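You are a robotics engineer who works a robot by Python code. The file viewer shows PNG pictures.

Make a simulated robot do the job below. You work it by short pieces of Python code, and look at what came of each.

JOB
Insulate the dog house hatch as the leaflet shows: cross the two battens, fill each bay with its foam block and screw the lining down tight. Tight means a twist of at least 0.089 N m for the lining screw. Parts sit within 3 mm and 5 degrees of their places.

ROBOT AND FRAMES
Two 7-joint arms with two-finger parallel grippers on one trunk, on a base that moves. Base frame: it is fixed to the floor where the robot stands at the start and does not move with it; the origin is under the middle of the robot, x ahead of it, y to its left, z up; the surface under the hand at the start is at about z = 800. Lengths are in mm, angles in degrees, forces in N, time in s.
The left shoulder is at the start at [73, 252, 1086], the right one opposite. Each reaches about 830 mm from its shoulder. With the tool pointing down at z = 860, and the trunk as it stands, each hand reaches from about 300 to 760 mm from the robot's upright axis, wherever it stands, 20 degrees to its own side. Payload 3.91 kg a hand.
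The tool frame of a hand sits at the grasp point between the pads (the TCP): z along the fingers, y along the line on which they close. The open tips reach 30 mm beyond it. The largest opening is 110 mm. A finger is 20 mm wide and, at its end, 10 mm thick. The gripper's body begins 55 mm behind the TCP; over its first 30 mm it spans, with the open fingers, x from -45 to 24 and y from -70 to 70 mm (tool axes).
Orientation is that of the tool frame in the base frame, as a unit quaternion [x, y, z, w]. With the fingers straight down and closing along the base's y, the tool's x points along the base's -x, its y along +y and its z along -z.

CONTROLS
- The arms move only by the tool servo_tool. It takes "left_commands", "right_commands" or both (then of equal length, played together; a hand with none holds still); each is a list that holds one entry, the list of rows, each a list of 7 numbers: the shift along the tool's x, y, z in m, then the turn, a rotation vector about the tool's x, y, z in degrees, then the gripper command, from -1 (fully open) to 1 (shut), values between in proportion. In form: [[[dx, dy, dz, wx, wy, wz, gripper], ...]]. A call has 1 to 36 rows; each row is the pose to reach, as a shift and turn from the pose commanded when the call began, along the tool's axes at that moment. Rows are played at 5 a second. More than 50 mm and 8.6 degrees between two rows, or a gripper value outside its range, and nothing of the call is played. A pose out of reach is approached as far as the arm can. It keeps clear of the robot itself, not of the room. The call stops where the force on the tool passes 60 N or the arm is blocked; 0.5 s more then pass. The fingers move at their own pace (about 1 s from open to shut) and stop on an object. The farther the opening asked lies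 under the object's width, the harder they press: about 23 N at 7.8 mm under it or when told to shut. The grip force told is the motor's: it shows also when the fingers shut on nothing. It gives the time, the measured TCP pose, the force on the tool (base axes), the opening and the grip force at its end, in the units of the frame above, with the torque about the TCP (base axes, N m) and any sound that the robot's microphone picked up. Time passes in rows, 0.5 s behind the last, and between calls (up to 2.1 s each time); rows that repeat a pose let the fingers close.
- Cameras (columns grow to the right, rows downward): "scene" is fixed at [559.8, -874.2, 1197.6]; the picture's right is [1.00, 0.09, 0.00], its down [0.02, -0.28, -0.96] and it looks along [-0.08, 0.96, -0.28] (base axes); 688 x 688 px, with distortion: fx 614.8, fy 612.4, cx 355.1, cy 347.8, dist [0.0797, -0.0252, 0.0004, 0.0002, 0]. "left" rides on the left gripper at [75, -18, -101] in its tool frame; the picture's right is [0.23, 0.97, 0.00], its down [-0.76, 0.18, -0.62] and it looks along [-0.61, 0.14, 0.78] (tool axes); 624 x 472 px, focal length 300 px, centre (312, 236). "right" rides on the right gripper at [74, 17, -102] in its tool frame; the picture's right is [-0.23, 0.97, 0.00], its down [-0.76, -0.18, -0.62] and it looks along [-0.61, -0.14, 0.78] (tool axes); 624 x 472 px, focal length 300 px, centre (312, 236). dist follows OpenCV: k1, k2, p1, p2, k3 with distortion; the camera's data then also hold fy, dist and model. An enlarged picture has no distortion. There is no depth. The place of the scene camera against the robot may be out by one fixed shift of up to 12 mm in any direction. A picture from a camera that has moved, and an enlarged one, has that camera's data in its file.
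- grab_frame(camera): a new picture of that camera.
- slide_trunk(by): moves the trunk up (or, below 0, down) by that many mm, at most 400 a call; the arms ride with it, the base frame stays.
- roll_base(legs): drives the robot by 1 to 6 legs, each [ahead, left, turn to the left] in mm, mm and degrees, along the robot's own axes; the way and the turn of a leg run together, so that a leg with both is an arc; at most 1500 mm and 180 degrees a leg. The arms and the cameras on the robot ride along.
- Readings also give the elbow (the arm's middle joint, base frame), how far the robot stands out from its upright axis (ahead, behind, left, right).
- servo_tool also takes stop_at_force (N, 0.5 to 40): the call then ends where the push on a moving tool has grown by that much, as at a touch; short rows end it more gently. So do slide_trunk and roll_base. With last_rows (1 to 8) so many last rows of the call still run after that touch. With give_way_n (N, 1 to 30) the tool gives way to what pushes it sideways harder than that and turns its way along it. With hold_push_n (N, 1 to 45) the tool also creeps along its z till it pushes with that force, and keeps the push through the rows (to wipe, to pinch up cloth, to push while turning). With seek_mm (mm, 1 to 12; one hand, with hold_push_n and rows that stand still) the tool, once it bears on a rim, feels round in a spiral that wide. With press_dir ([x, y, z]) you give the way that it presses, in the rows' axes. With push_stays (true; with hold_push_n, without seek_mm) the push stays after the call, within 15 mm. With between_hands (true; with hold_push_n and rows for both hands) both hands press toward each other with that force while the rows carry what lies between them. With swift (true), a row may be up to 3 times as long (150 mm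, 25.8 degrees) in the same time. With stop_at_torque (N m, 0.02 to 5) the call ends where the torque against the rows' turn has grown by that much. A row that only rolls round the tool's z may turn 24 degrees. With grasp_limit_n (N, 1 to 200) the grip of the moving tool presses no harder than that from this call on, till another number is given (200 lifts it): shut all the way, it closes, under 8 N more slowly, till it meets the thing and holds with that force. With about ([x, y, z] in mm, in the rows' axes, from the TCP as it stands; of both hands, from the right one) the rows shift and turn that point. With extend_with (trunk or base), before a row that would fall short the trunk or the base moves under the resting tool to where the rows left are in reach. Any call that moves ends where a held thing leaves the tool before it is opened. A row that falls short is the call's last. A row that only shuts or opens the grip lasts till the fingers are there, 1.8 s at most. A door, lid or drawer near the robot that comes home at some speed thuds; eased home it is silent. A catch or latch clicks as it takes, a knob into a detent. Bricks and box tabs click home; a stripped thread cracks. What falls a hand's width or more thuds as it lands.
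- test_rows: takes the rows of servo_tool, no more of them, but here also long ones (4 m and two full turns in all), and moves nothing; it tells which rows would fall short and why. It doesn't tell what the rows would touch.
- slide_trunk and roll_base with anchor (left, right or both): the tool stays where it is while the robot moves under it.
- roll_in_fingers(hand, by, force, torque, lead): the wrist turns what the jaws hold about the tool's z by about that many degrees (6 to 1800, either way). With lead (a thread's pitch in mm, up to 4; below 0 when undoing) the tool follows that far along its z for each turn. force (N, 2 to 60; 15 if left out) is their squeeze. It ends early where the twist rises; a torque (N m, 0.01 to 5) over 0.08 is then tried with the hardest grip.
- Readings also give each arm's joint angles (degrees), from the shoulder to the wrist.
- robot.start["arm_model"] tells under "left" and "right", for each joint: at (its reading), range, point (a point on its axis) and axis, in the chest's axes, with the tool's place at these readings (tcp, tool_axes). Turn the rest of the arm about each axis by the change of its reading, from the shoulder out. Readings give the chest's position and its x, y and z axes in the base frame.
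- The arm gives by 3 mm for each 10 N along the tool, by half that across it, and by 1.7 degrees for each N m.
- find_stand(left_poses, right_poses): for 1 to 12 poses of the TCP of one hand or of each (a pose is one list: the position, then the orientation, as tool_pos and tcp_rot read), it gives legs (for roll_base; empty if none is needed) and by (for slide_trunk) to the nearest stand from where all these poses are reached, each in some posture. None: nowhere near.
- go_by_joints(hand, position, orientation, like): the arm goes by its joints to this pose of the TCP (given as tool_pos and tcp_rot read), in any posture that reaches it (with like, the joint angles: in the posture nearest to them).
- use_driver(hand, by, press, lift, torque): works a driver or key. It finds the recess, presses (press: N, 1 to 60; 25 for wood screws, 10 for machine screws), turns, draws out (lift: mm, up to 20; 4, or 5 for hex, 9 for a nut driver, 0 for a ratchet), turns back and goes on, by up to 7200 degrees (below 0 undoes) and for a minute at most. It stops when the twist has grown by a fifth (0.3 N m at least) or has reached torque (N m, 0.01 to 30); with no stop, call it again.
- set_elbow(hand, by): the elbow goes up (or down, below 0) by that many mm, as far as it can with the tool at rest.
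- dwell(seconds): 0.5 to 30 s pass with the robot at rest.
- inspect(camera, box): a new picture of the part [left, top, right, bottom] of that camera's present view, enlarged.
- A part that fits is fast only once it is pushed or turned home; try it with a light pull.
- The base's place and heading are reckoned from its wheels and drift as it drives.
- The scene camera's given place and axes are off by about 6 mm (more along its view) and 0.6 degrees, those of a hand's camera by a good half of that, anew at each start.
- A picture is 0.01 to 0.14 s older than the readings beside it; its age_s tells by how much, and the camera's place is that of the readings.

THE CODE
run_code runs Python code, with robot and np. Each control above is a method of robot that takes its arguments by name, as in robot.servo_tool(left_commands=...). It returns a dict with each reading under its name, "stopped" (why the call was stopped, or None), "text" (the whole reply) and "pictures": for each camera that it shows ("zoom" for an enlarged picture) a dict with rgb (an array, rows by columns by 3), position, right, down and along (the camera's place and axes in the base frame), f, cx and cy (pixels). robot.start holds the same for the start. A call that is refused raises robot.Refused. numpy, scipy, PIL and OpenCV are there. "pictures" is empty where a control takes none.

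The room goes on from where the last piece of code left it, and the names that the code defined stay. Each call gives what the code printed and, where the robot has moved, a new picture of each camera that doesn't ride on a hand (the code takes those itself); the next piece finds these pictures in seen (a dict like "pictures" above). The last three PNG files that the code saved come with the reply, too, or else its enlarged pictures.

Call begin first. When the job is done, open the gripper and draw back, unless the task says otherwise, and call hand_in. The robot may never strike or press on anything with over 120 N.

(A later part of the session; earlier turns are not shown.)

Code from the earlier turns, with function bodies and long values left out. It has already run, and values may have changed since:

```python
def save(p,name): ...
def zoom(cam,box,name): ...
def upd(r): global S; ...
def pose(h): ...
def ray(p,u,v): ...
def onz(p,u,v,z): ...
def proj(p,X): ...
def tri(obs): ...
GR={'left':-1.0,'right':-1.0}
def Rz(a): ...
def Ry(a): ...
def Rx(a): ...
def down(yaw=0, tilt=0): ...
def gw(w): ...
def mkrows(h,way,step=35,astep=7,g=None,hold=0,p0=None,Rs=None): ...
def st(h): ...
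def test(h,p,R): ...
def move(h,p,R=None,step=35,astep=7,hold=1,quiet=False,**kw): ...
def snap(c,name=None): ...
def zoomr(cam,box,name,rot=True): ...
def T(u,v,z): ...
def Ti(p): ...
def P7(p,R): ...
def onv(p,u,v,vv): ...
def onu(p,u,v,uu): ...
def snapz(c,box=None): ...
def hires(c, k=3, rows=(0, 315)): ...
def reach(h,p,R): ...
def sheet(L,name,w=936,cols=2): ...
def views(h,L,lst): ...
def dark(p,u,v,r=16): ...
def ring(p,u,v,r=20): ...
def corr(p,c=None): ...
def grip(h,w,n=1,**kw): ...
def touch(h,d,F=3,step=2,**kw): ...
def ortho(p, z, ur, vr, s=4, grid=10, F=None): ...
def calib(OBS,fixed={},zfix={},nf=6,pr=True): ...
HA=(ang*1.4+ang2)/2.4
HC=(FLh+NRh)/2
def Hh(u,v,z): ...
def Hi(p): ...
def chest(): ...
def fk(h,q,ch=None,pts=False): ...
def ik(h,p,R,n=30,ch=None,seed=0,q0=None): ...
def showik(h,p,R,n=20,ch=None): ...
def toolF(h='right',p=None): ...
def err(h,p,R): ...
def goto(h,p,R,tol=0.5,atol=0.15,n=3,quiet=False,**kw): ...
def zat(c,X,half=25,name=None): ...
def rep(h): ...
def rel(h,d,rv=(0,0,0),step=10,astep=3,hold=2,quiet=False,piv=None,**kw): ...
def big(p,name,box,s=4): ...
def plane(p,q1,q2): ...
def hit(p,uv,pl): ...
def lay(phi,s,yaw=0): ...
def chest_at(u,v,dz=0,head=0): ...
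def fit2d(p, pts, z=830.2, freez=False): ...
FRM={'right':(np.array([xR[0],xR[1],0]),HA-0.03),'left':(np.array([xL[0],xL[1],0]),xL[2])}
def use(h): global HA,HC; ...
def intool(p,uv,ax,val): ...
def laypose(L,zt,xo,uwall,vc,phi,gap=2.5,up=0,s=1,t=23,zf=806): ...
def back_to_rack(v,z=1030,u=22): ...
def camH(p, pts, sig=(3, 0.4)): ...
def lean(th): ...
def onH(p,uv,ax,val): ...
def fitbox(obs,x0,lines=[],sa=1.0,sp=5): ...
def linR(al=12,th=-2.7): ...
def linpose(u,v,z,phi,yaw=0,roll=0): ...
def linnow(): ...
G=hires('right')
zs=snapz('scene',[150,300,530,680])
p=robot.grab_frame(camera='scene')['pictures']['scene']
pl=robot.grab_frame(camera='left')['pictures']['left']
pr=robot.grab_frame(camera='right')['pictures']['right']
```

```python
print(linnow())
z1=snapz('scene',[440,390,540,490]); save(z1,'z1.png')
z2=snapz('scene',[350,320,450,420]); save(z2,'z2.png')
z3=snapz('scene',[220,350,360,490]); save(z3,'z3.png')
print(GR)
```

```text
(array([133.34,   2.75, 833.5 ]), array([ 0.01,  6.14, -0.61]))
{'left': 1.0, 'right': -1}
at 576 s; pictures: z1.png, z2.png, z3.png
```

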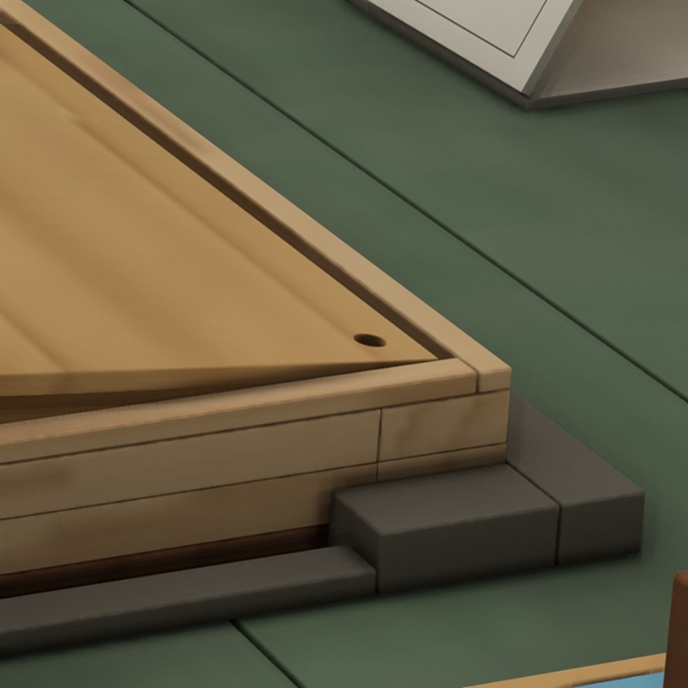

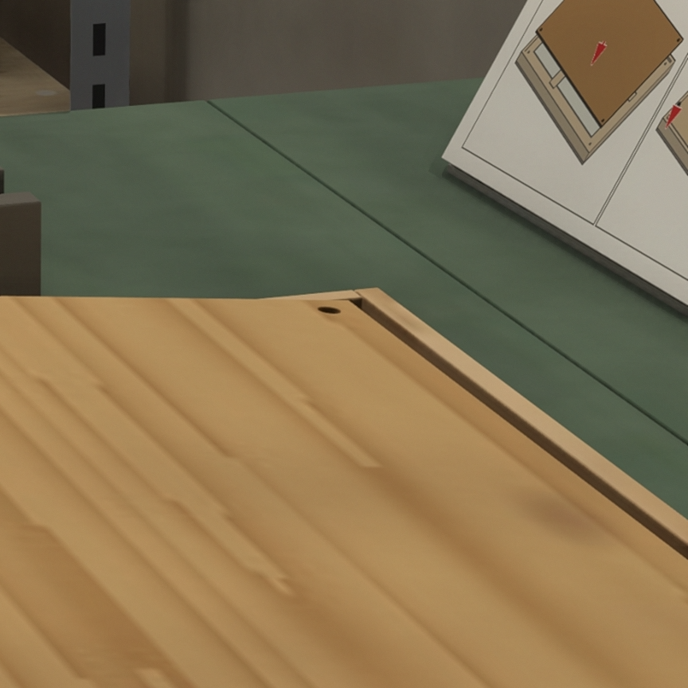

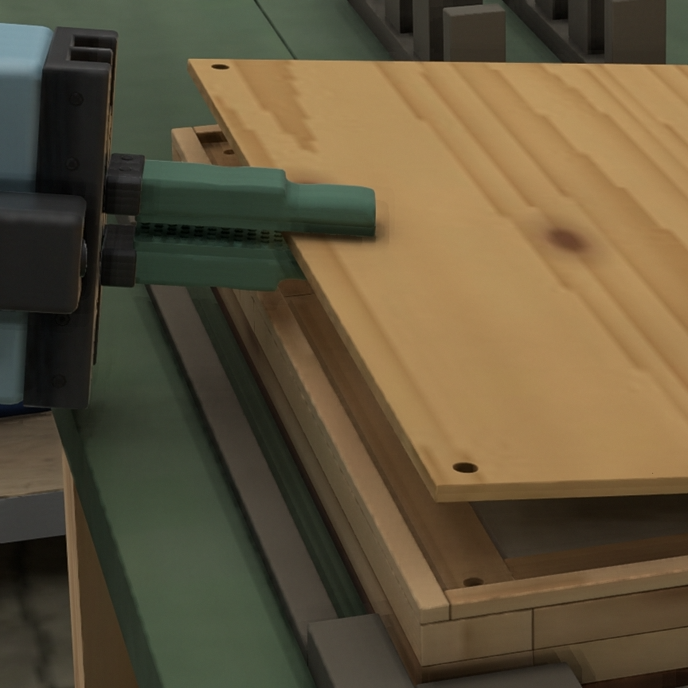

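```python
use('left')
r=rel('left',[10,0,0],step=1.0,stop_at_force=3)
print(linnow())
r=robot.dwell(seconds=0.6); upd(r); rep('left')
z1=snapz('scene',[440,390,540,490]); save(z1,'z1.png')
z2=snapz('scene',[350,320,450,420]); save(z2,'z2.png')
```

```text
>> ["stopped in row 7 (left hand): the force on the tool changed by as much as was asked; the commanded pose now lies on the row's line, as far along as the tool got"]
left H [-139.92    8.36  861.9 ] z [ 0.97 -0.21 -0.11] yaw -102.23 F [-1.12  0.93 -0.9 ] M [-0.21 -0.06 -0.01] w 4.7 gf 22.5 J [  86.   22. -122.  114.  -35.  -94.   24.] stopped in row 7 (left hand): the force on the tool changed by as much as was asked; the commanded pose now lies on the row's line, as far along as the tool got
(array([138.91,   3.12, 831.7 ]), array([ 0.09,  6.18, -0.54]))
left H [-139.92    8.36  861.9 ] z [ 0.97 -0.21 -0.1 ] yaw -102.30 F [-0.18  0.08 -1.6 ] M [-0.16 -0.05  0.01] w 4.7 gf 23.2 J [  86.   22. -122.  114.  -35.  -94.   24.] None
at 578 s; pictures: scene, z1.png, z2.png
```

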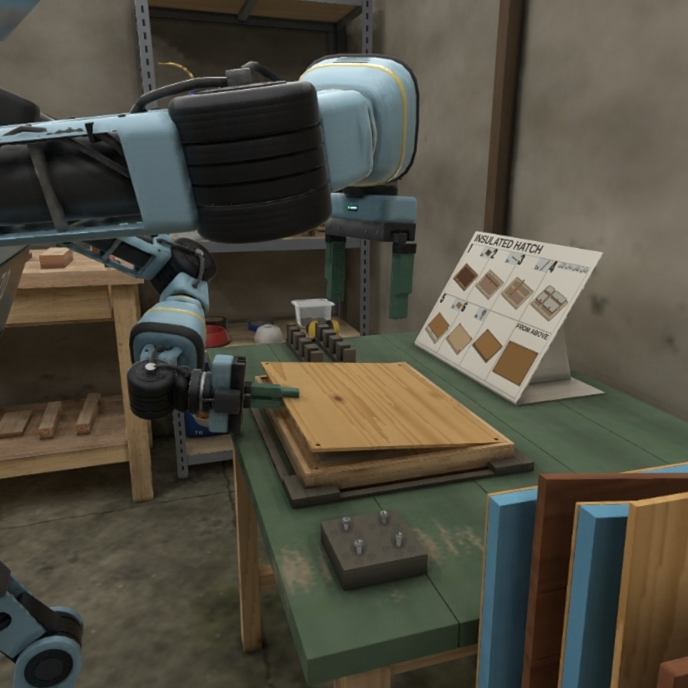

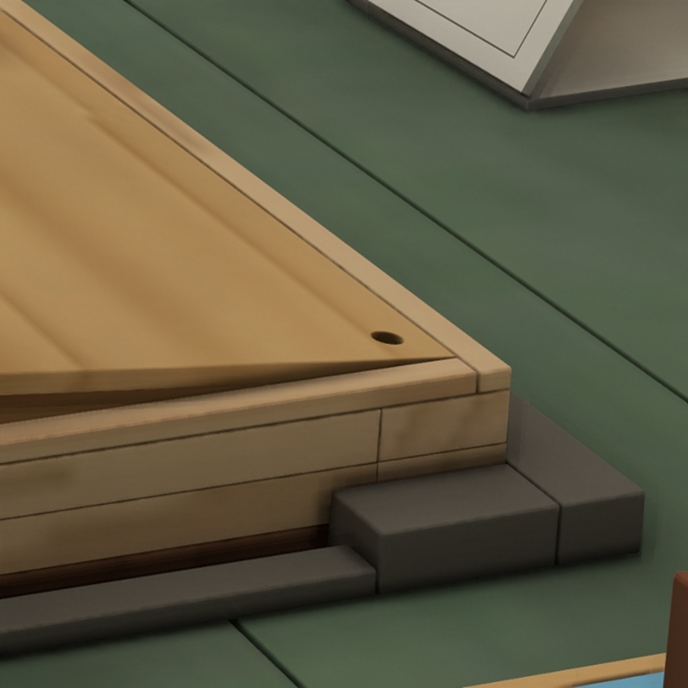

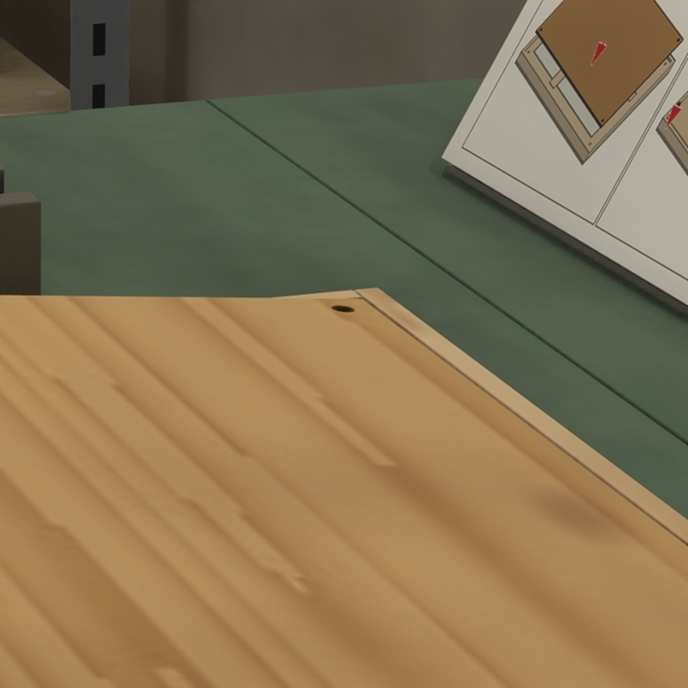

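```python
use('right')
for (u,v,yw) in [(55,-60,20),(50,-50,20),(45,-50,20),(45,-60,20)]:
    print((u,v),reach('right',Hh(u,v,872),down(HA+yw))[0])
grip('right',-1)
move('right',Hh(0,-120,1000),down(HA+20))
move('right',Hh(48,-58,915),down(HA+20))
rep('left')
pr=robot.grab_frame(camera='right')['pictures']['right']
save(pr,'r.png')
```

```text
(55, -60) True
(50, -50) True
(45, -50) True
(45, -60) True
right pos [ 525.  -153.4 1073.1] z [-0.04 -0.03 -1.  ] y [-0.68  0.73  0.  ] F [0.1, 0.8, 0.0] M [0.03, 0.0, -0.04] w 0.0 gf 17.1 J [118.3, 33.9, -83.1, 93.4, -82.9, 102.0, -138.5] stop None
right pos [ 559.5  -49.1 1000.3] z [ 0. -0. -1.] y [-0.68  0.73 -0.  ] F [0.6, 0.2, 0.1] M [0.01, 0.01, -0.01] w 0.0 gf 17.8 J [112.3, 16.8, -86.6, 70.9, -91.5, 93.0, -145.1] stop None
right pos [577.1  22.7 912.7] z [ 0. -0. -1.] y [-0.68  0.73 -0.  ] F [-0.5, -1.3, 0.0] M [0.0, -0.02, 0.04] w 0.0 gf 17.6 J [105.4, -2.6, -89.6, 38.5, -95.2, 84.9, -157.8] stop None
left H [-140.27    9.09  862.  ] z [ 0.98 -0.19 -0.1 ] yaw -101.12 F [ 0.57  0.84 -1.4 ] M [-0.2  -0.04  0.04] w 4.7 gf 23.4 J [  86.   22. -122.  114.  -35.  -94.   24.] None
at 582 s; pictures: scene, r.png
```

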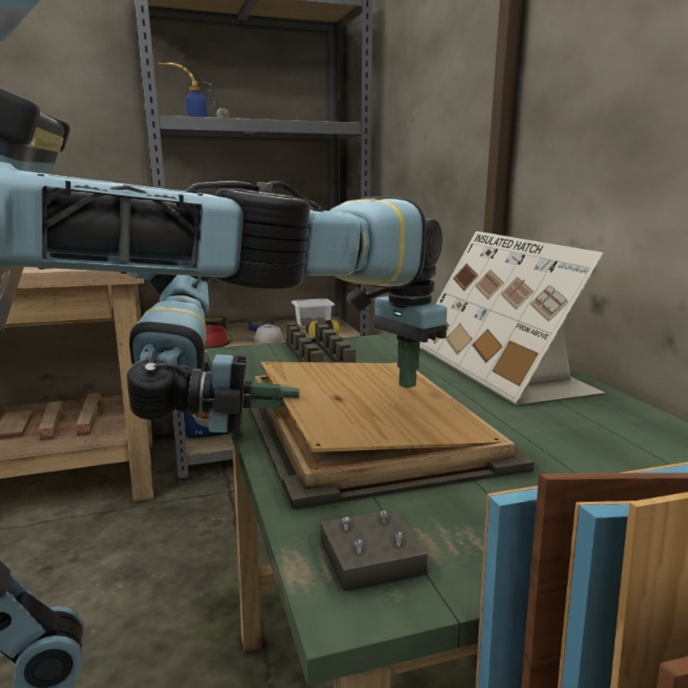

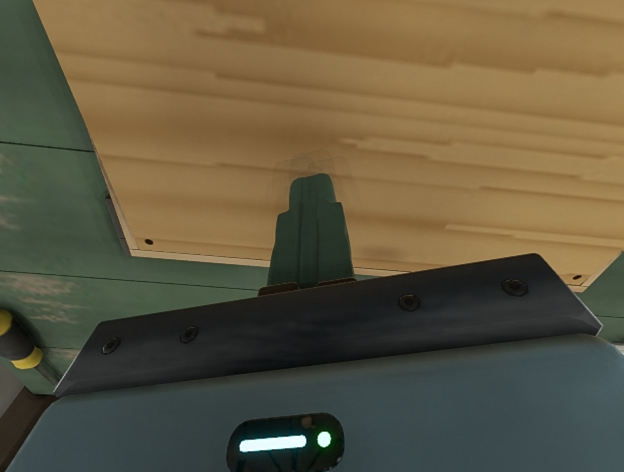

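```python
use('left')
grip('left',11,n=3)
rep('left')
use('right')
r=rel('right',[0,0,-25],step=8)
r=rel('right',[0,0,-22],step=1.5,stop_at_force=2.5)
rep('left')
z1=snapz('scene',[440,390,540,490]); save(z1,'z1.png')
z3=snapz('scene',[220,350,360,490]); save(z3,'z3.png')
```

```text
left pos [379.9  14.7 861.6] z [ 0.97  0.2  -0.1 ] y [0.1  0.04 0.99] F [-0.2, -0.1, -2.1] M [-0.02, 0.01, 0.0] w 11.4 gf 0.4 J [85.9, 21.5, -121.6, 114.3, -35.1, -94.0, 24.2] stop None
left H [-139.83    8.32  861.6 ] z [ 0.97 -0.21 -0.1 ] yaw -102.17 F [-0.22 -0.01 -2.1 ] M [-0.01  0.02  0.  ] w 11.4 gf 0.4 J [  86.   22. -122.  114.  -35.  -94.   24.] None
right H [ 47.24 -58.11 888.7 ] z [ 0. -0. -1.] yaw 20.02 F [-0.3 -0.2  0.3] M [ 0.06  0.01 -0.02] w 0.0 gf 17.1 J [ 103.   -4.  -90.   35.  -96.   83. -160.] None
  >> ["stopped in row 12 (right hand): the force on the tool changed by as much as was asked; the commanded pose now lies on the row's line, as far along as the tool got"]
right H [ 47.15 -57.31 875.5 ] z [-0. -0. -1.] yaw 20.13 F [ 0.37 -0.15  0.4 ] M [-0.02  0.01 -0.02] w 0.0 gf 16.9 J [ 102.   -5.  -91.   32.  -96.   81. -161.] stopped in row 12 (right hand): the force on the tool changed by as much as was asked; the commanded pose now lies on the row's line, as far along as the tool got
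left H [-140.15    9.37  861.5 ] z [ 0.98 -0.19 -0.1 ] yaw -101.12 F [ 0.37 -0.92 -1.8 ] M [-0.   -0.03 -0.01] w 11.4 gf 0.9 J [  86.   22. -122.  114.  -35.  -94.   24.] stopped in row 12 (right hand): the force on the tool changed by as much as was asked; the commanded pose now lies on the row's line, as far along as the tool got
at 588 s; pictures: scene, z1.png, z3.png
```

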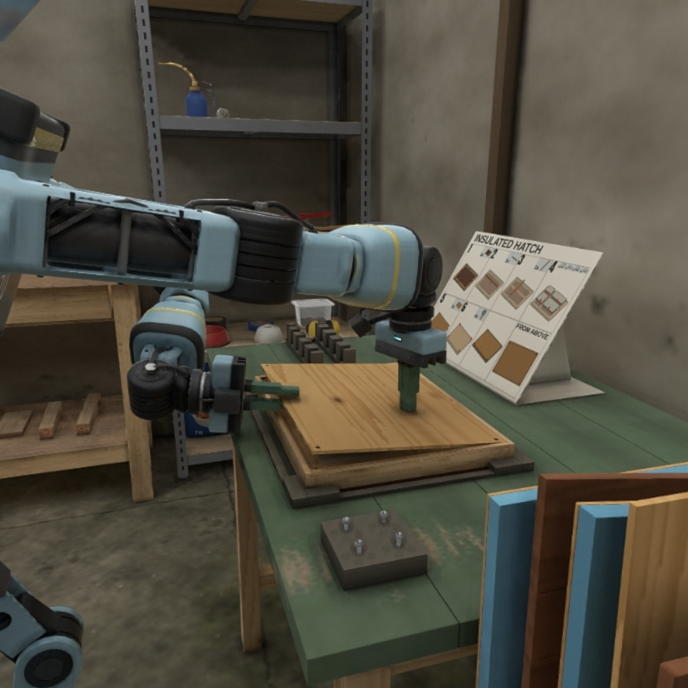

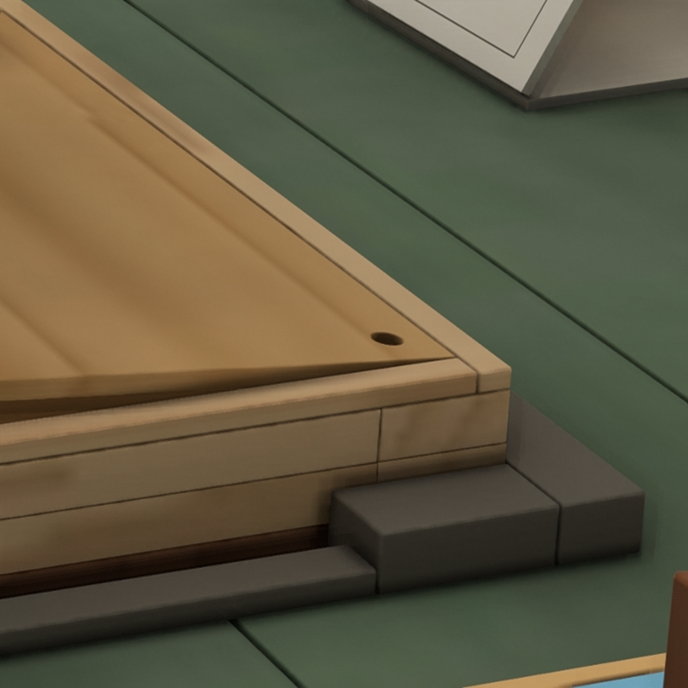

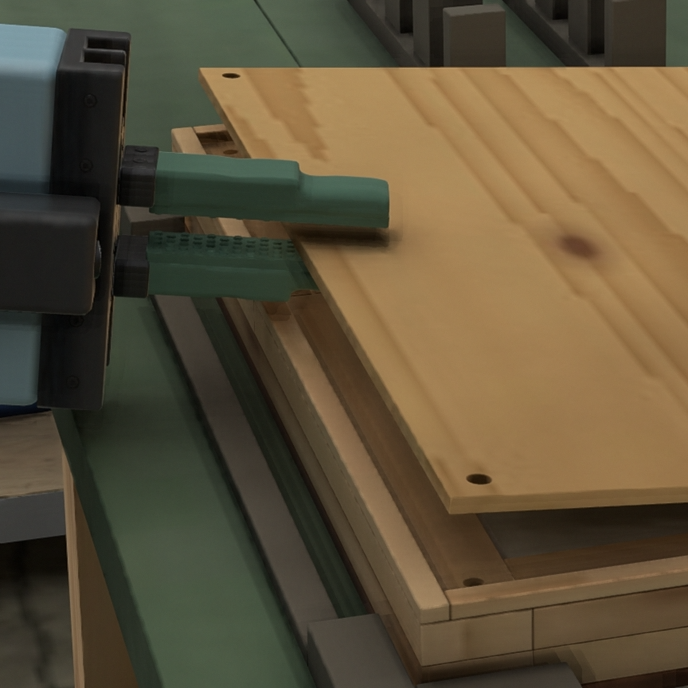

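```python
r=robot.servo_tool(right_commands=[[[0,0,0,0,0,0,1]]*6],hold_push_n=4,push_stays=True); upd(r); print(r['text'][:900])
use('right'); rep('right')
use('left')
r=rel('left',[-16,0,0],step=3)
use('right'); rep('right')
z1=snapz('scene',[440,390,540,490]); save(z1,'z1.png')
z3=snapz('scene',[220,350,360,490]); save(z3,'z3.png')
```

```text
t: 589.0
left_tool_pos: [379.1, 15.1, 861.2]
left_tcp_rot: [0.464, 0.58, 0.515, 0.429]
left_wrist_force: [0.7, 0.2, -3.5]
left_mean force: [0.26, 0.1, -3.12]
left_moment: [-0.04, 0.01, 0.0]
left_width: 11.5
left_finger_force: 1.4
left_joint angles: [85.8, 21.5, -121.7, 114.2, -35.2, -94.0, 24.3]
left_elbow: [151.1, 249.9, 1016.0]
right_tool_pos: [578.3, 25.9, 875.2]
right_tcp_rot: [-0.366, 0.931, -0.001, -0.002]
right_wrist_force: [-0.6, -0.6, 4.2]
right_mean force: [-0.39, -0.68, 3.57]
right_still pressing with: 4
right_moment: [0.0, 0.05, 0.03]
right_width: 0.0
right_finger_force: 17.4
right_joint angles: [102.0, -5.5, -90.5, 31.9, -96.1, 81.3, -161.2]
right_elbow: [409.8, -226.8, 1114.4]
right joints allow a turn about the tool's z of: [330.0, -10.0]
trunk travel left (down, up): [-436.0, 79.0]
robot x, y, heading: [-13.0, -204.2, 23.8]
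stands out: [685.0, 280.0, 422.0, 312.0]
chest p
right H [ 47.15 -57.31 875.2 ] z [-0. -0. -1.] yaw 20.13 F [-0.79 -0.32  4.2 ] M [0.02 0.05 0.03] w 0.0 gf 17.4 J [ 102.   -6.  -90.   32.  -96.   81. -161.] None
left H [-157.16    8.44  861.4 ] z [ 0.97 -0.21 -0.1 ] yaw -102.17 F [ 1.11 -0.71 -3.6 ] M [-0.02  0.05 -0.02] w 11.5 gf 1.9 J [  83.   22. -120.  116.  -38.  -95.   21.] None
right H [ 47.36 -57.83 872.9 ] z [-0.  0. -1.] yaw 20.13 F [-0.73 -0.45  4.9 ] M [0.03 0.1  0.01] w 0.0 gf 17.5 J [ 102.   -5.  -91.   32.  -96.   81. -161.] None
at 591 s; pictures: scene, z1.png, z3.png
```

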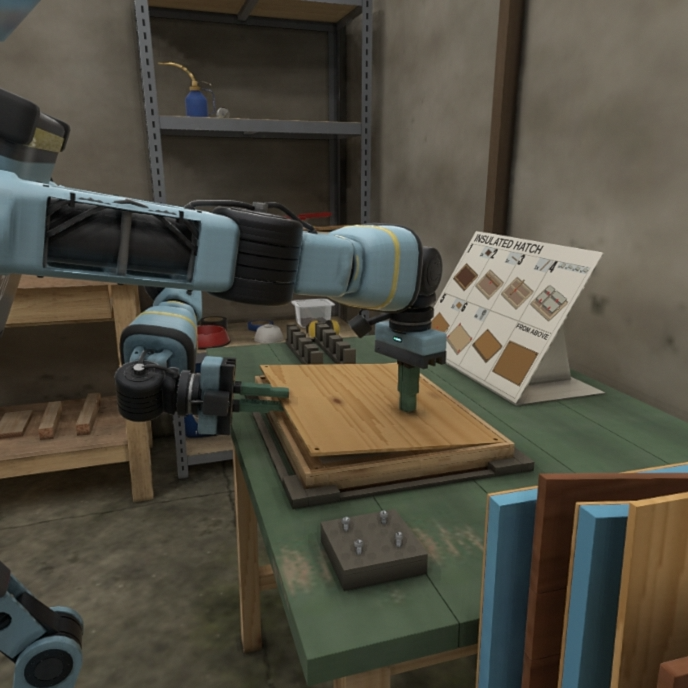

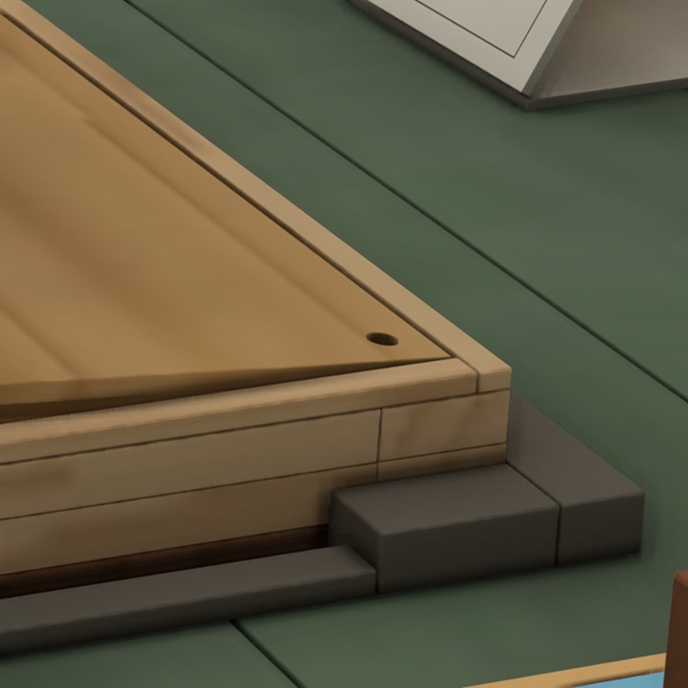

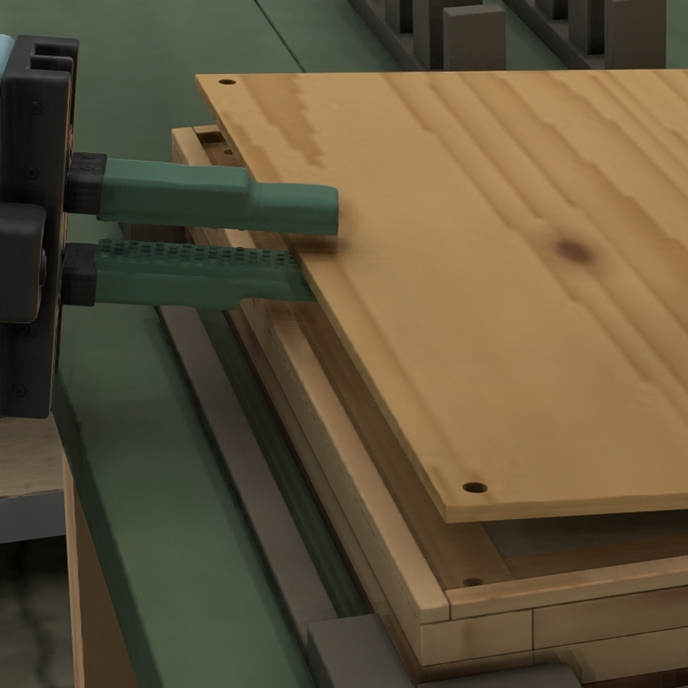

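```python
use('left')
r=rel('left',[2,0,-4],step=1,stop_at_force=5)
z3=snapz('scene',[220,350,360,490]); save(z3,'z2.png')
r=rel('left',[-28,0,0],step=4)
use('right'); rep('right')
z1=snapz('scene',[440,390,540,490]); save(z1,'z1.png')
z3=snapz('scene',[220,350,360,490]); save(z3,'z3.png')
```

```text
left H [-155.21    8.89  857.  ] z [ 0.97 -0.21 -0.1 ] yaw -102.17 F [-1.05  0.35 -3.  ] M [-0.    0.09  0.  ] w 11.5 gf 1.9 J [  82.   22. -120.  115.  -38.  -94.   22.] None
left H [-183.53    8.39  858.4 ] z [ 0.97 -0.21 -0.1 ] yaw -102.18 F [ 0.39 -0.61 -0.6 ] M [ 0.01 -0.03 -0.02] w 10.9 gf 0.1 J [  77.   24. -118.  118.  -43.  -96.   17.] None
right H [ 47.73 -57.99 867.3 ] z [ 0. -0. -1.] yaw 20.02 F [ 0.24 -0.21  0.3 ] M [0.01 0.02 0.  ] w 0.0 gf 17.3 J [ 101.   -6.  -91.   31.  -96.   80. -162.] None
at 595 s; pictures: scene, z2.png, z1.png, z3.png
```

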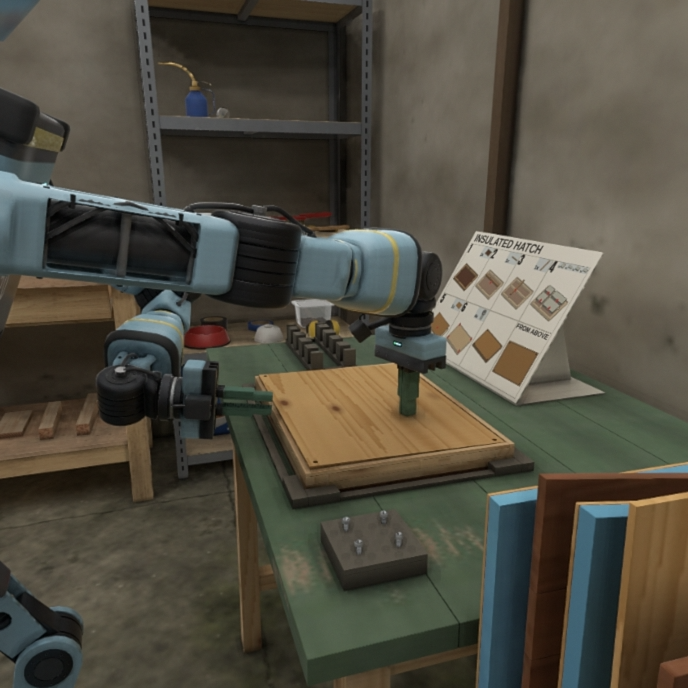

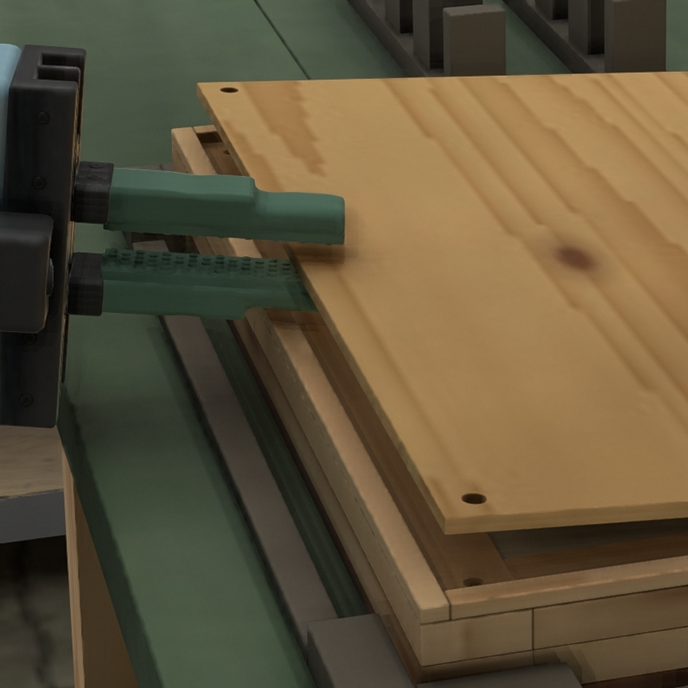

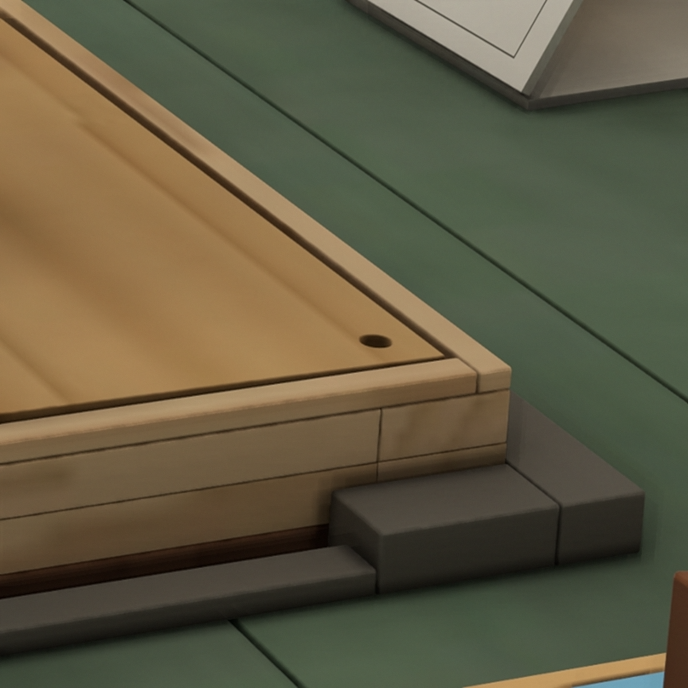

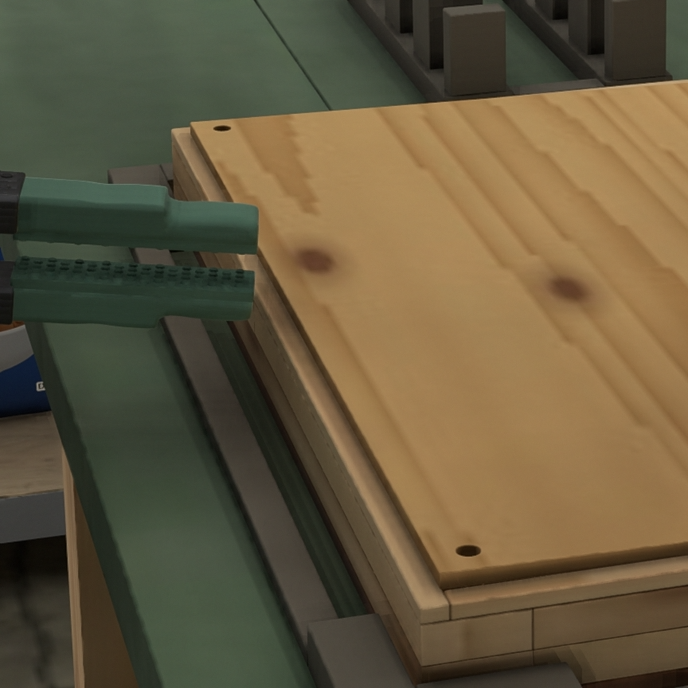

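```python
use('right')
p,R=pose('right')
dH=Hh(1,0,0)-Hh(0,0,0)
dt=R.T@dH
rows=[[0,0,0,0,0,0,1]]*8+[list(dt*k*0.5/1000)+[0,0,0,1] for k in range(1,11)]+[list(dt*5/1000)+[0,0,0,1]]*3
r=robot.servo_tool(right_commands=[rows],hold_push_n=7); upd(r); print(r['stopped'], r.get('sound'))
rep('right')
z1=snapz('scene',[440,390,540,490]); save(z1,'z1.png')
z3=snapz('scene',[220,350,360,490]); save(z3,'z3.png')
```

```text
None None
right H [ 50.28 -57.32 868.  ] z [-0.01  0.   -1.  ] yaw 20.13 F [-5.05 -0.92  6.  ] M [0.04 0.24 0.04] w 0.0 gf 17.0 J [ 101.   -9.  -90.   25.  -96.   81. -165.] None
at 599 s; pictures: scene, z1.png, z3.png
```

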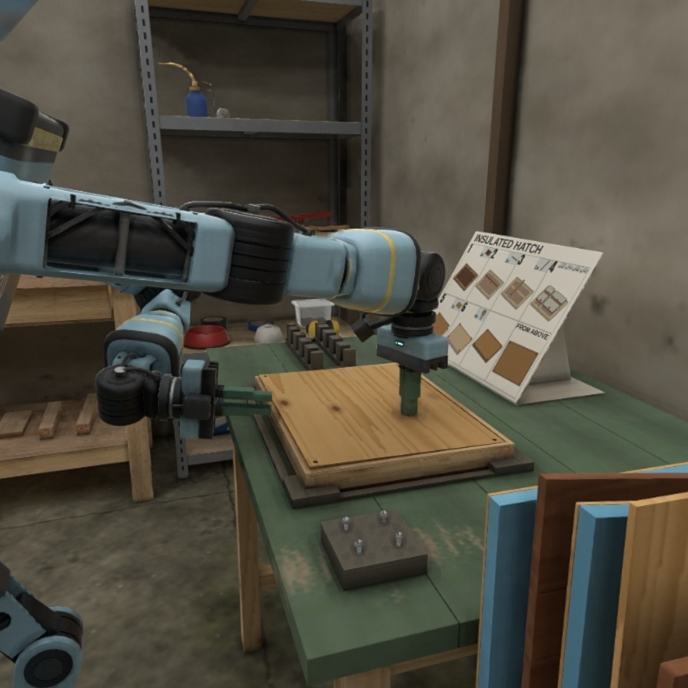

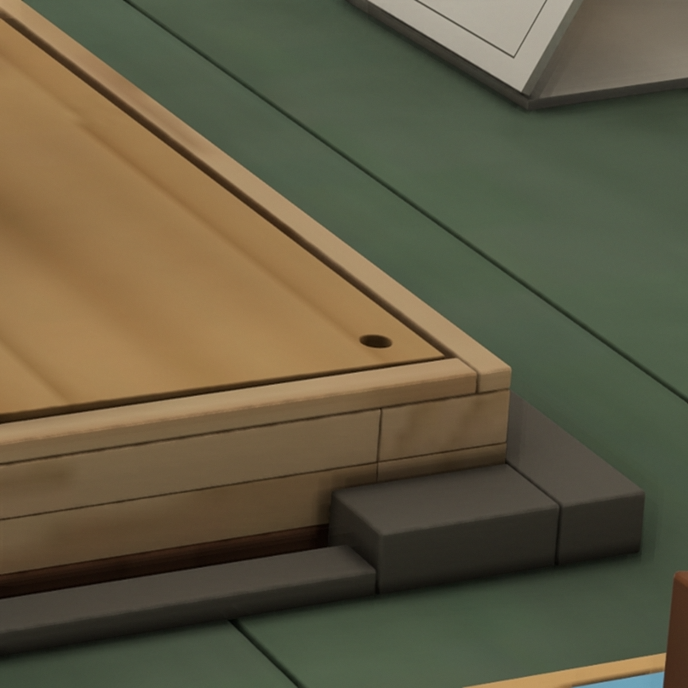

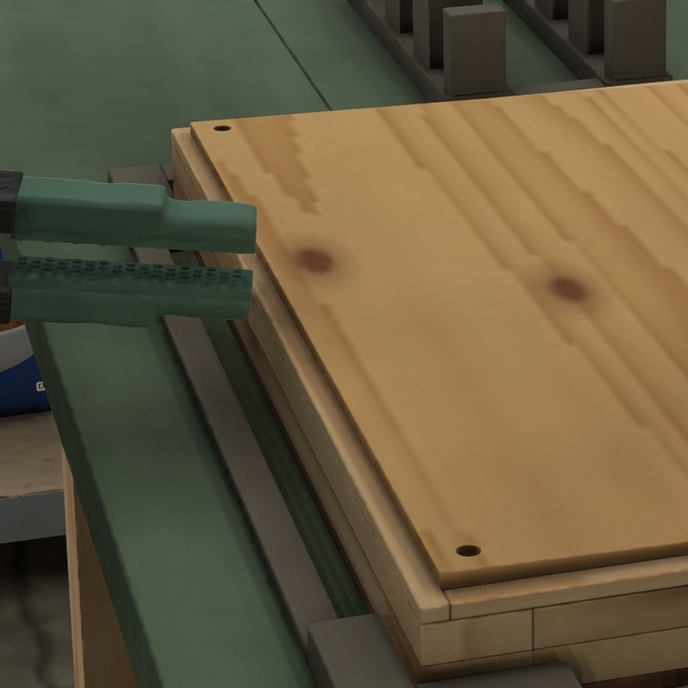

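```python
use('right')
r=rel('right',[-4,0,3],step=3)
r=rel('right',[-30,-10,50],step=20)
use('left')
r=rel('left',[0,0,-3],step=1,stop_at_force=3)
z3=snapz('scene',[240,380,300,440]); save(z3,'z2.png')
r=rel('left',[9,0,0],step=0.8,stop_at_force=6)
z1=snapz('scene',[240,380,300,440]); save(z1,'z1.png')
z3=snapz('scene',[220,350,360,490]); save(z3,'z3.png')
```

```text
right H [ 47.53 -57.69 867.1 ] z [ 0. -0. -1.] yaw 20.02 F [ 1.62 -0.03  2.5 ] M [-0.   -0.01 -0.02] w 0.0 gf 17.2 J [ 101.   -6.  -91.   30.  -96.   80. -162.] None
right H [ 18.17 -67.91 917.5 ] z [-0. -0. -1.] yaw 20.02 F [-0.11  1.02 -0.1 ] M [-0.01 -0.02  0.01] w 0.0 gf 17.6 J [ 106.    5.  -90.   56.  -96.   85. -149.] None
left H [-181.93    8.78  856.  ] z [ 0.97 -0.21 -0.1 ] yaw -102.18 F [ 0.53 -0.78  0.2 ] M [ 0.01 -0.   -0.03] w 10.9 gf 0.2 J [  77.   24. -118.  118.  -43.  -96.   18.] None
left H [-174.56    8.15  854.4 ] z [ 0.97 -0.21 -0.1 ] yaw -102.18 F [0.3  0.19 0.1 ] M [-0.04  0.02 -0.01] w 10.9 gf 0.2 J [  78.   24. -117.  117.  -42.  -95.   18.] None
at 605 s; pictures: scene, z2.png, z1.png, z3.png
```

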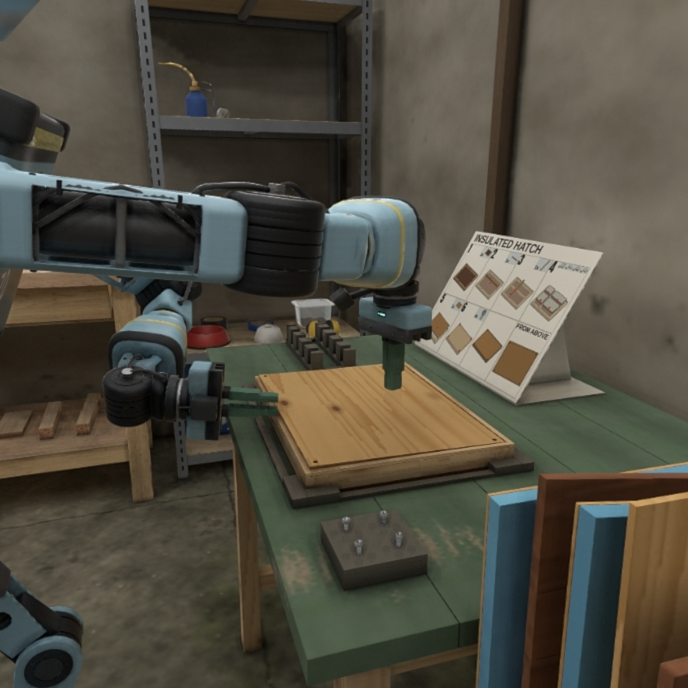

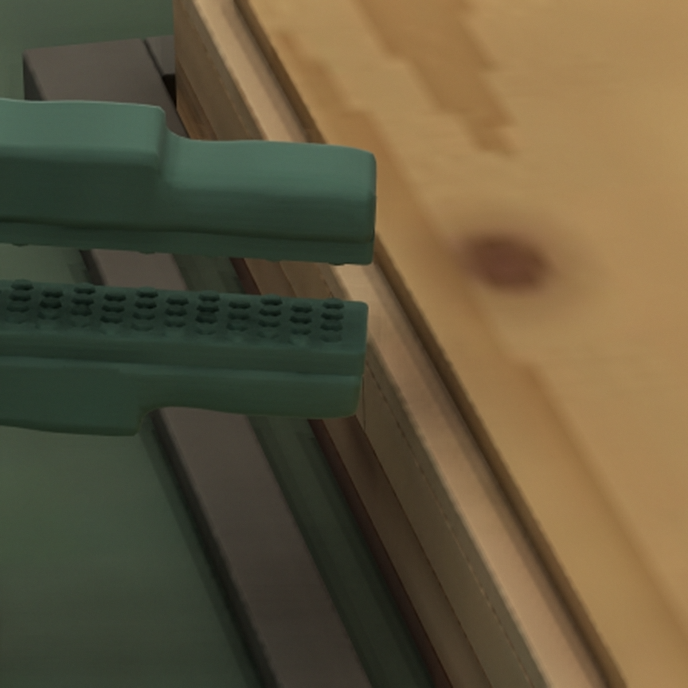

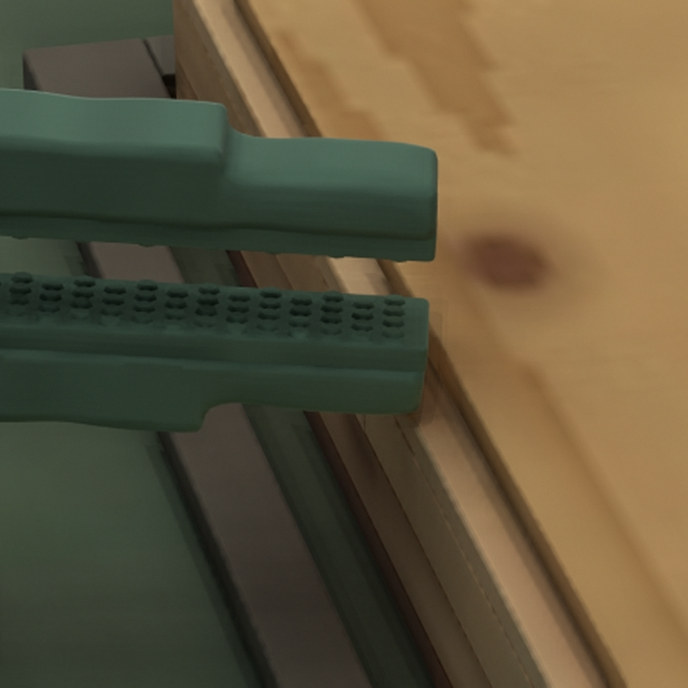

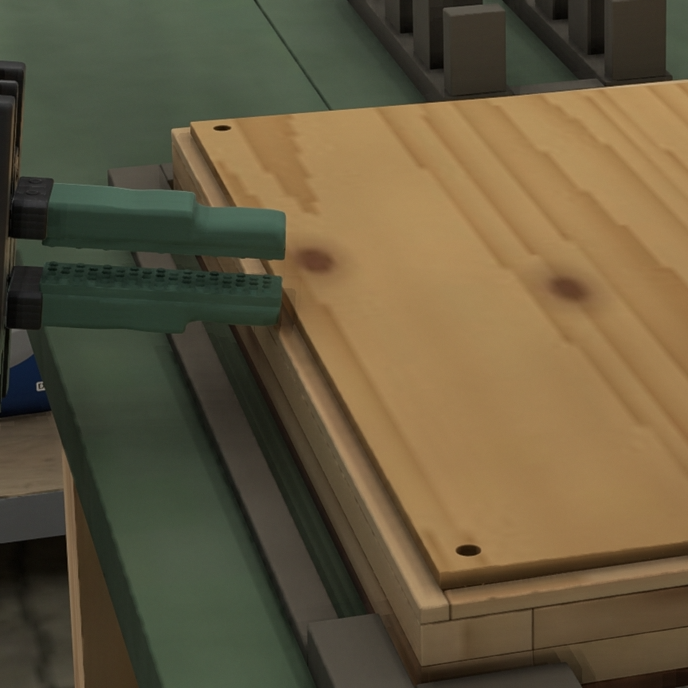

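```python
use('left')
r=rel('left',[5.5,0,0],step=0.6,stop_at_force=6)
print(r['text'][-300:])
z1=snapz('scene',[440,390,540,490]); save(z1,'z1.png')
z3=snapz('scene',[220,350,360,490]); save(z3,'z3.png')
```

```text
left H [-170.38    8.7   854.  ] z [ 0.97 -0.21 -0.11] yaw -102.11 F [-4.38  1.72 -0.1 ] M [0.04 0.07 0.06] w 11.0 gf 0.2 J [  78.   24. -117.  116.  -42.  -94.   18.] None
 about the tool's z of: [220.0, -200.0]
trunk travel left (down, up): [-436.0, 79.0]
robot x, y, heading: [-13.1, -204.2, 23.8]
stands out: [655.0, 280.0, 433.0, 321.0]
chest position: [18.0, -189.5, 1183.3]
chest axes: [[0.8443, 0.3723, -0.3854], [-0.4035, 0.915, -0.0001], [0.3526, 0.1556, 0.9227]]
at 608 s; pictures: scene, z1.png, z3.png
```

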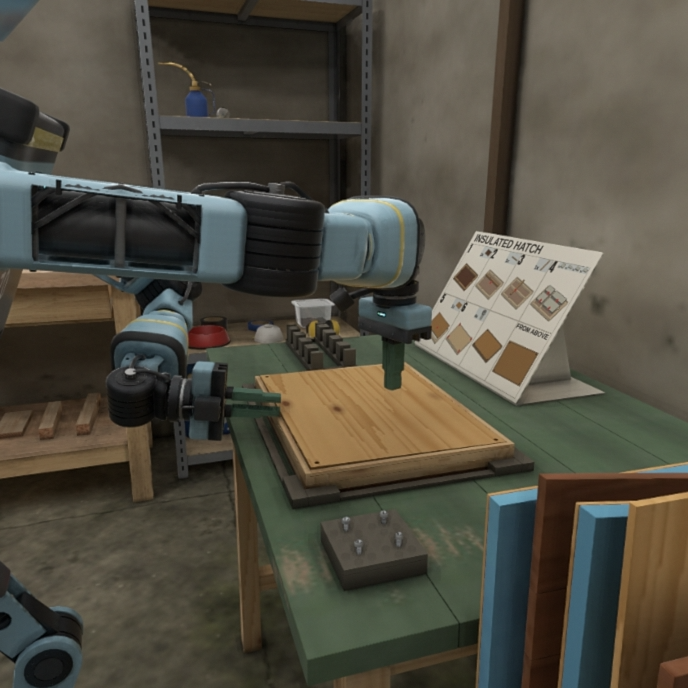

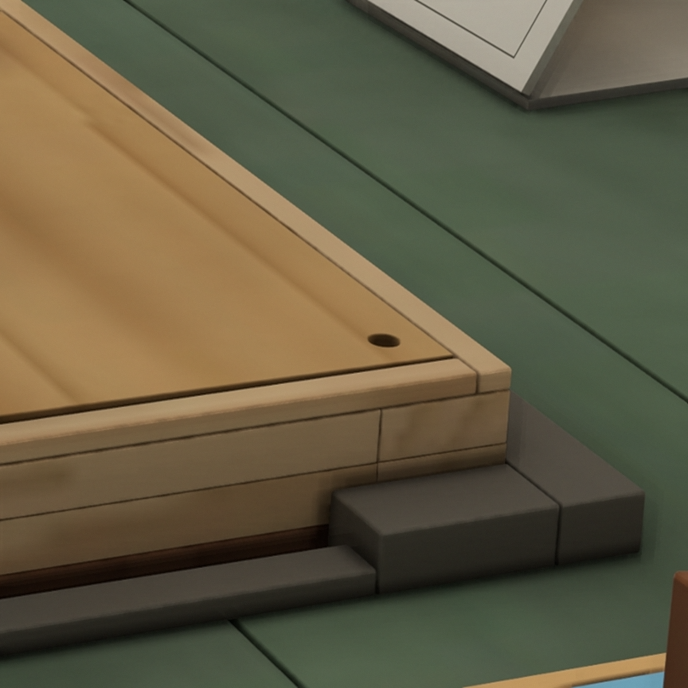

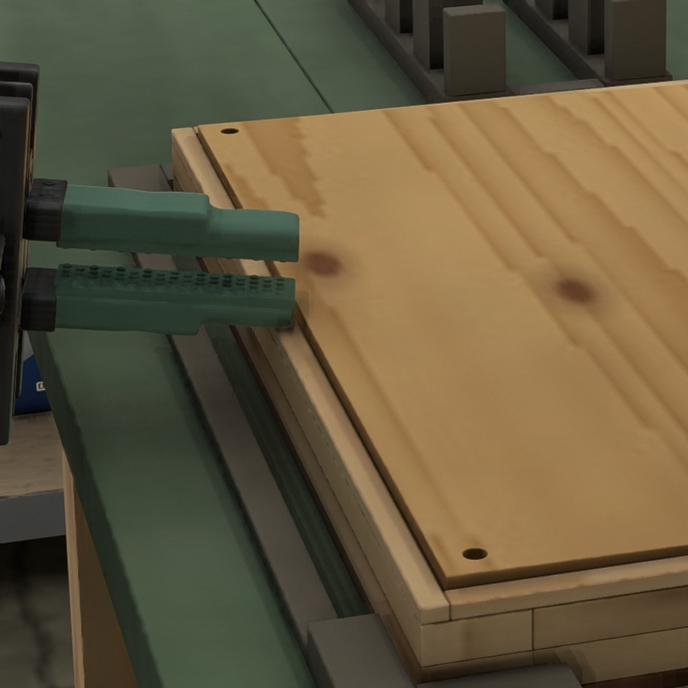

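```python
use('left')
r=rel('left',[-4,0,0],step=1)
r=rel('left',[-25,0,15],step=8)
z1=snapz('scene',[440,390,540,490]); save(z1,'z1.png')
z2=snapz('scene',[350,320,450,420]); save(z2,'z2.png')
z3=snapz('scene',[220,350,360,490]); save(z3,'z3.png')
```

```text
left H [-172.71    9.62  855.5 ] z [ 0.97 -0.21 -0.1 ] yaw -102.23 F [-0.15 -0.59 -0.2 ] M [ 0.02  0.01 -0.02] w 10.9 gf 0.1 J [  77.   24. -117.  117.  -42.  -94.   18.] None
left H [-196.84    7.71  870.1 ] z [ 0.97 -0.21 -0.1 ] yaw -102.19 F [-0.29  0.34  0.3 ] M [ 0.01  0.02 -0.03] w 10.9 gf 0.0 J [  76.   24. -117.  122.  -44.  -98.   14.] None
at 611 s; pictures: scene, z1.png, z2.png, z3.png
```

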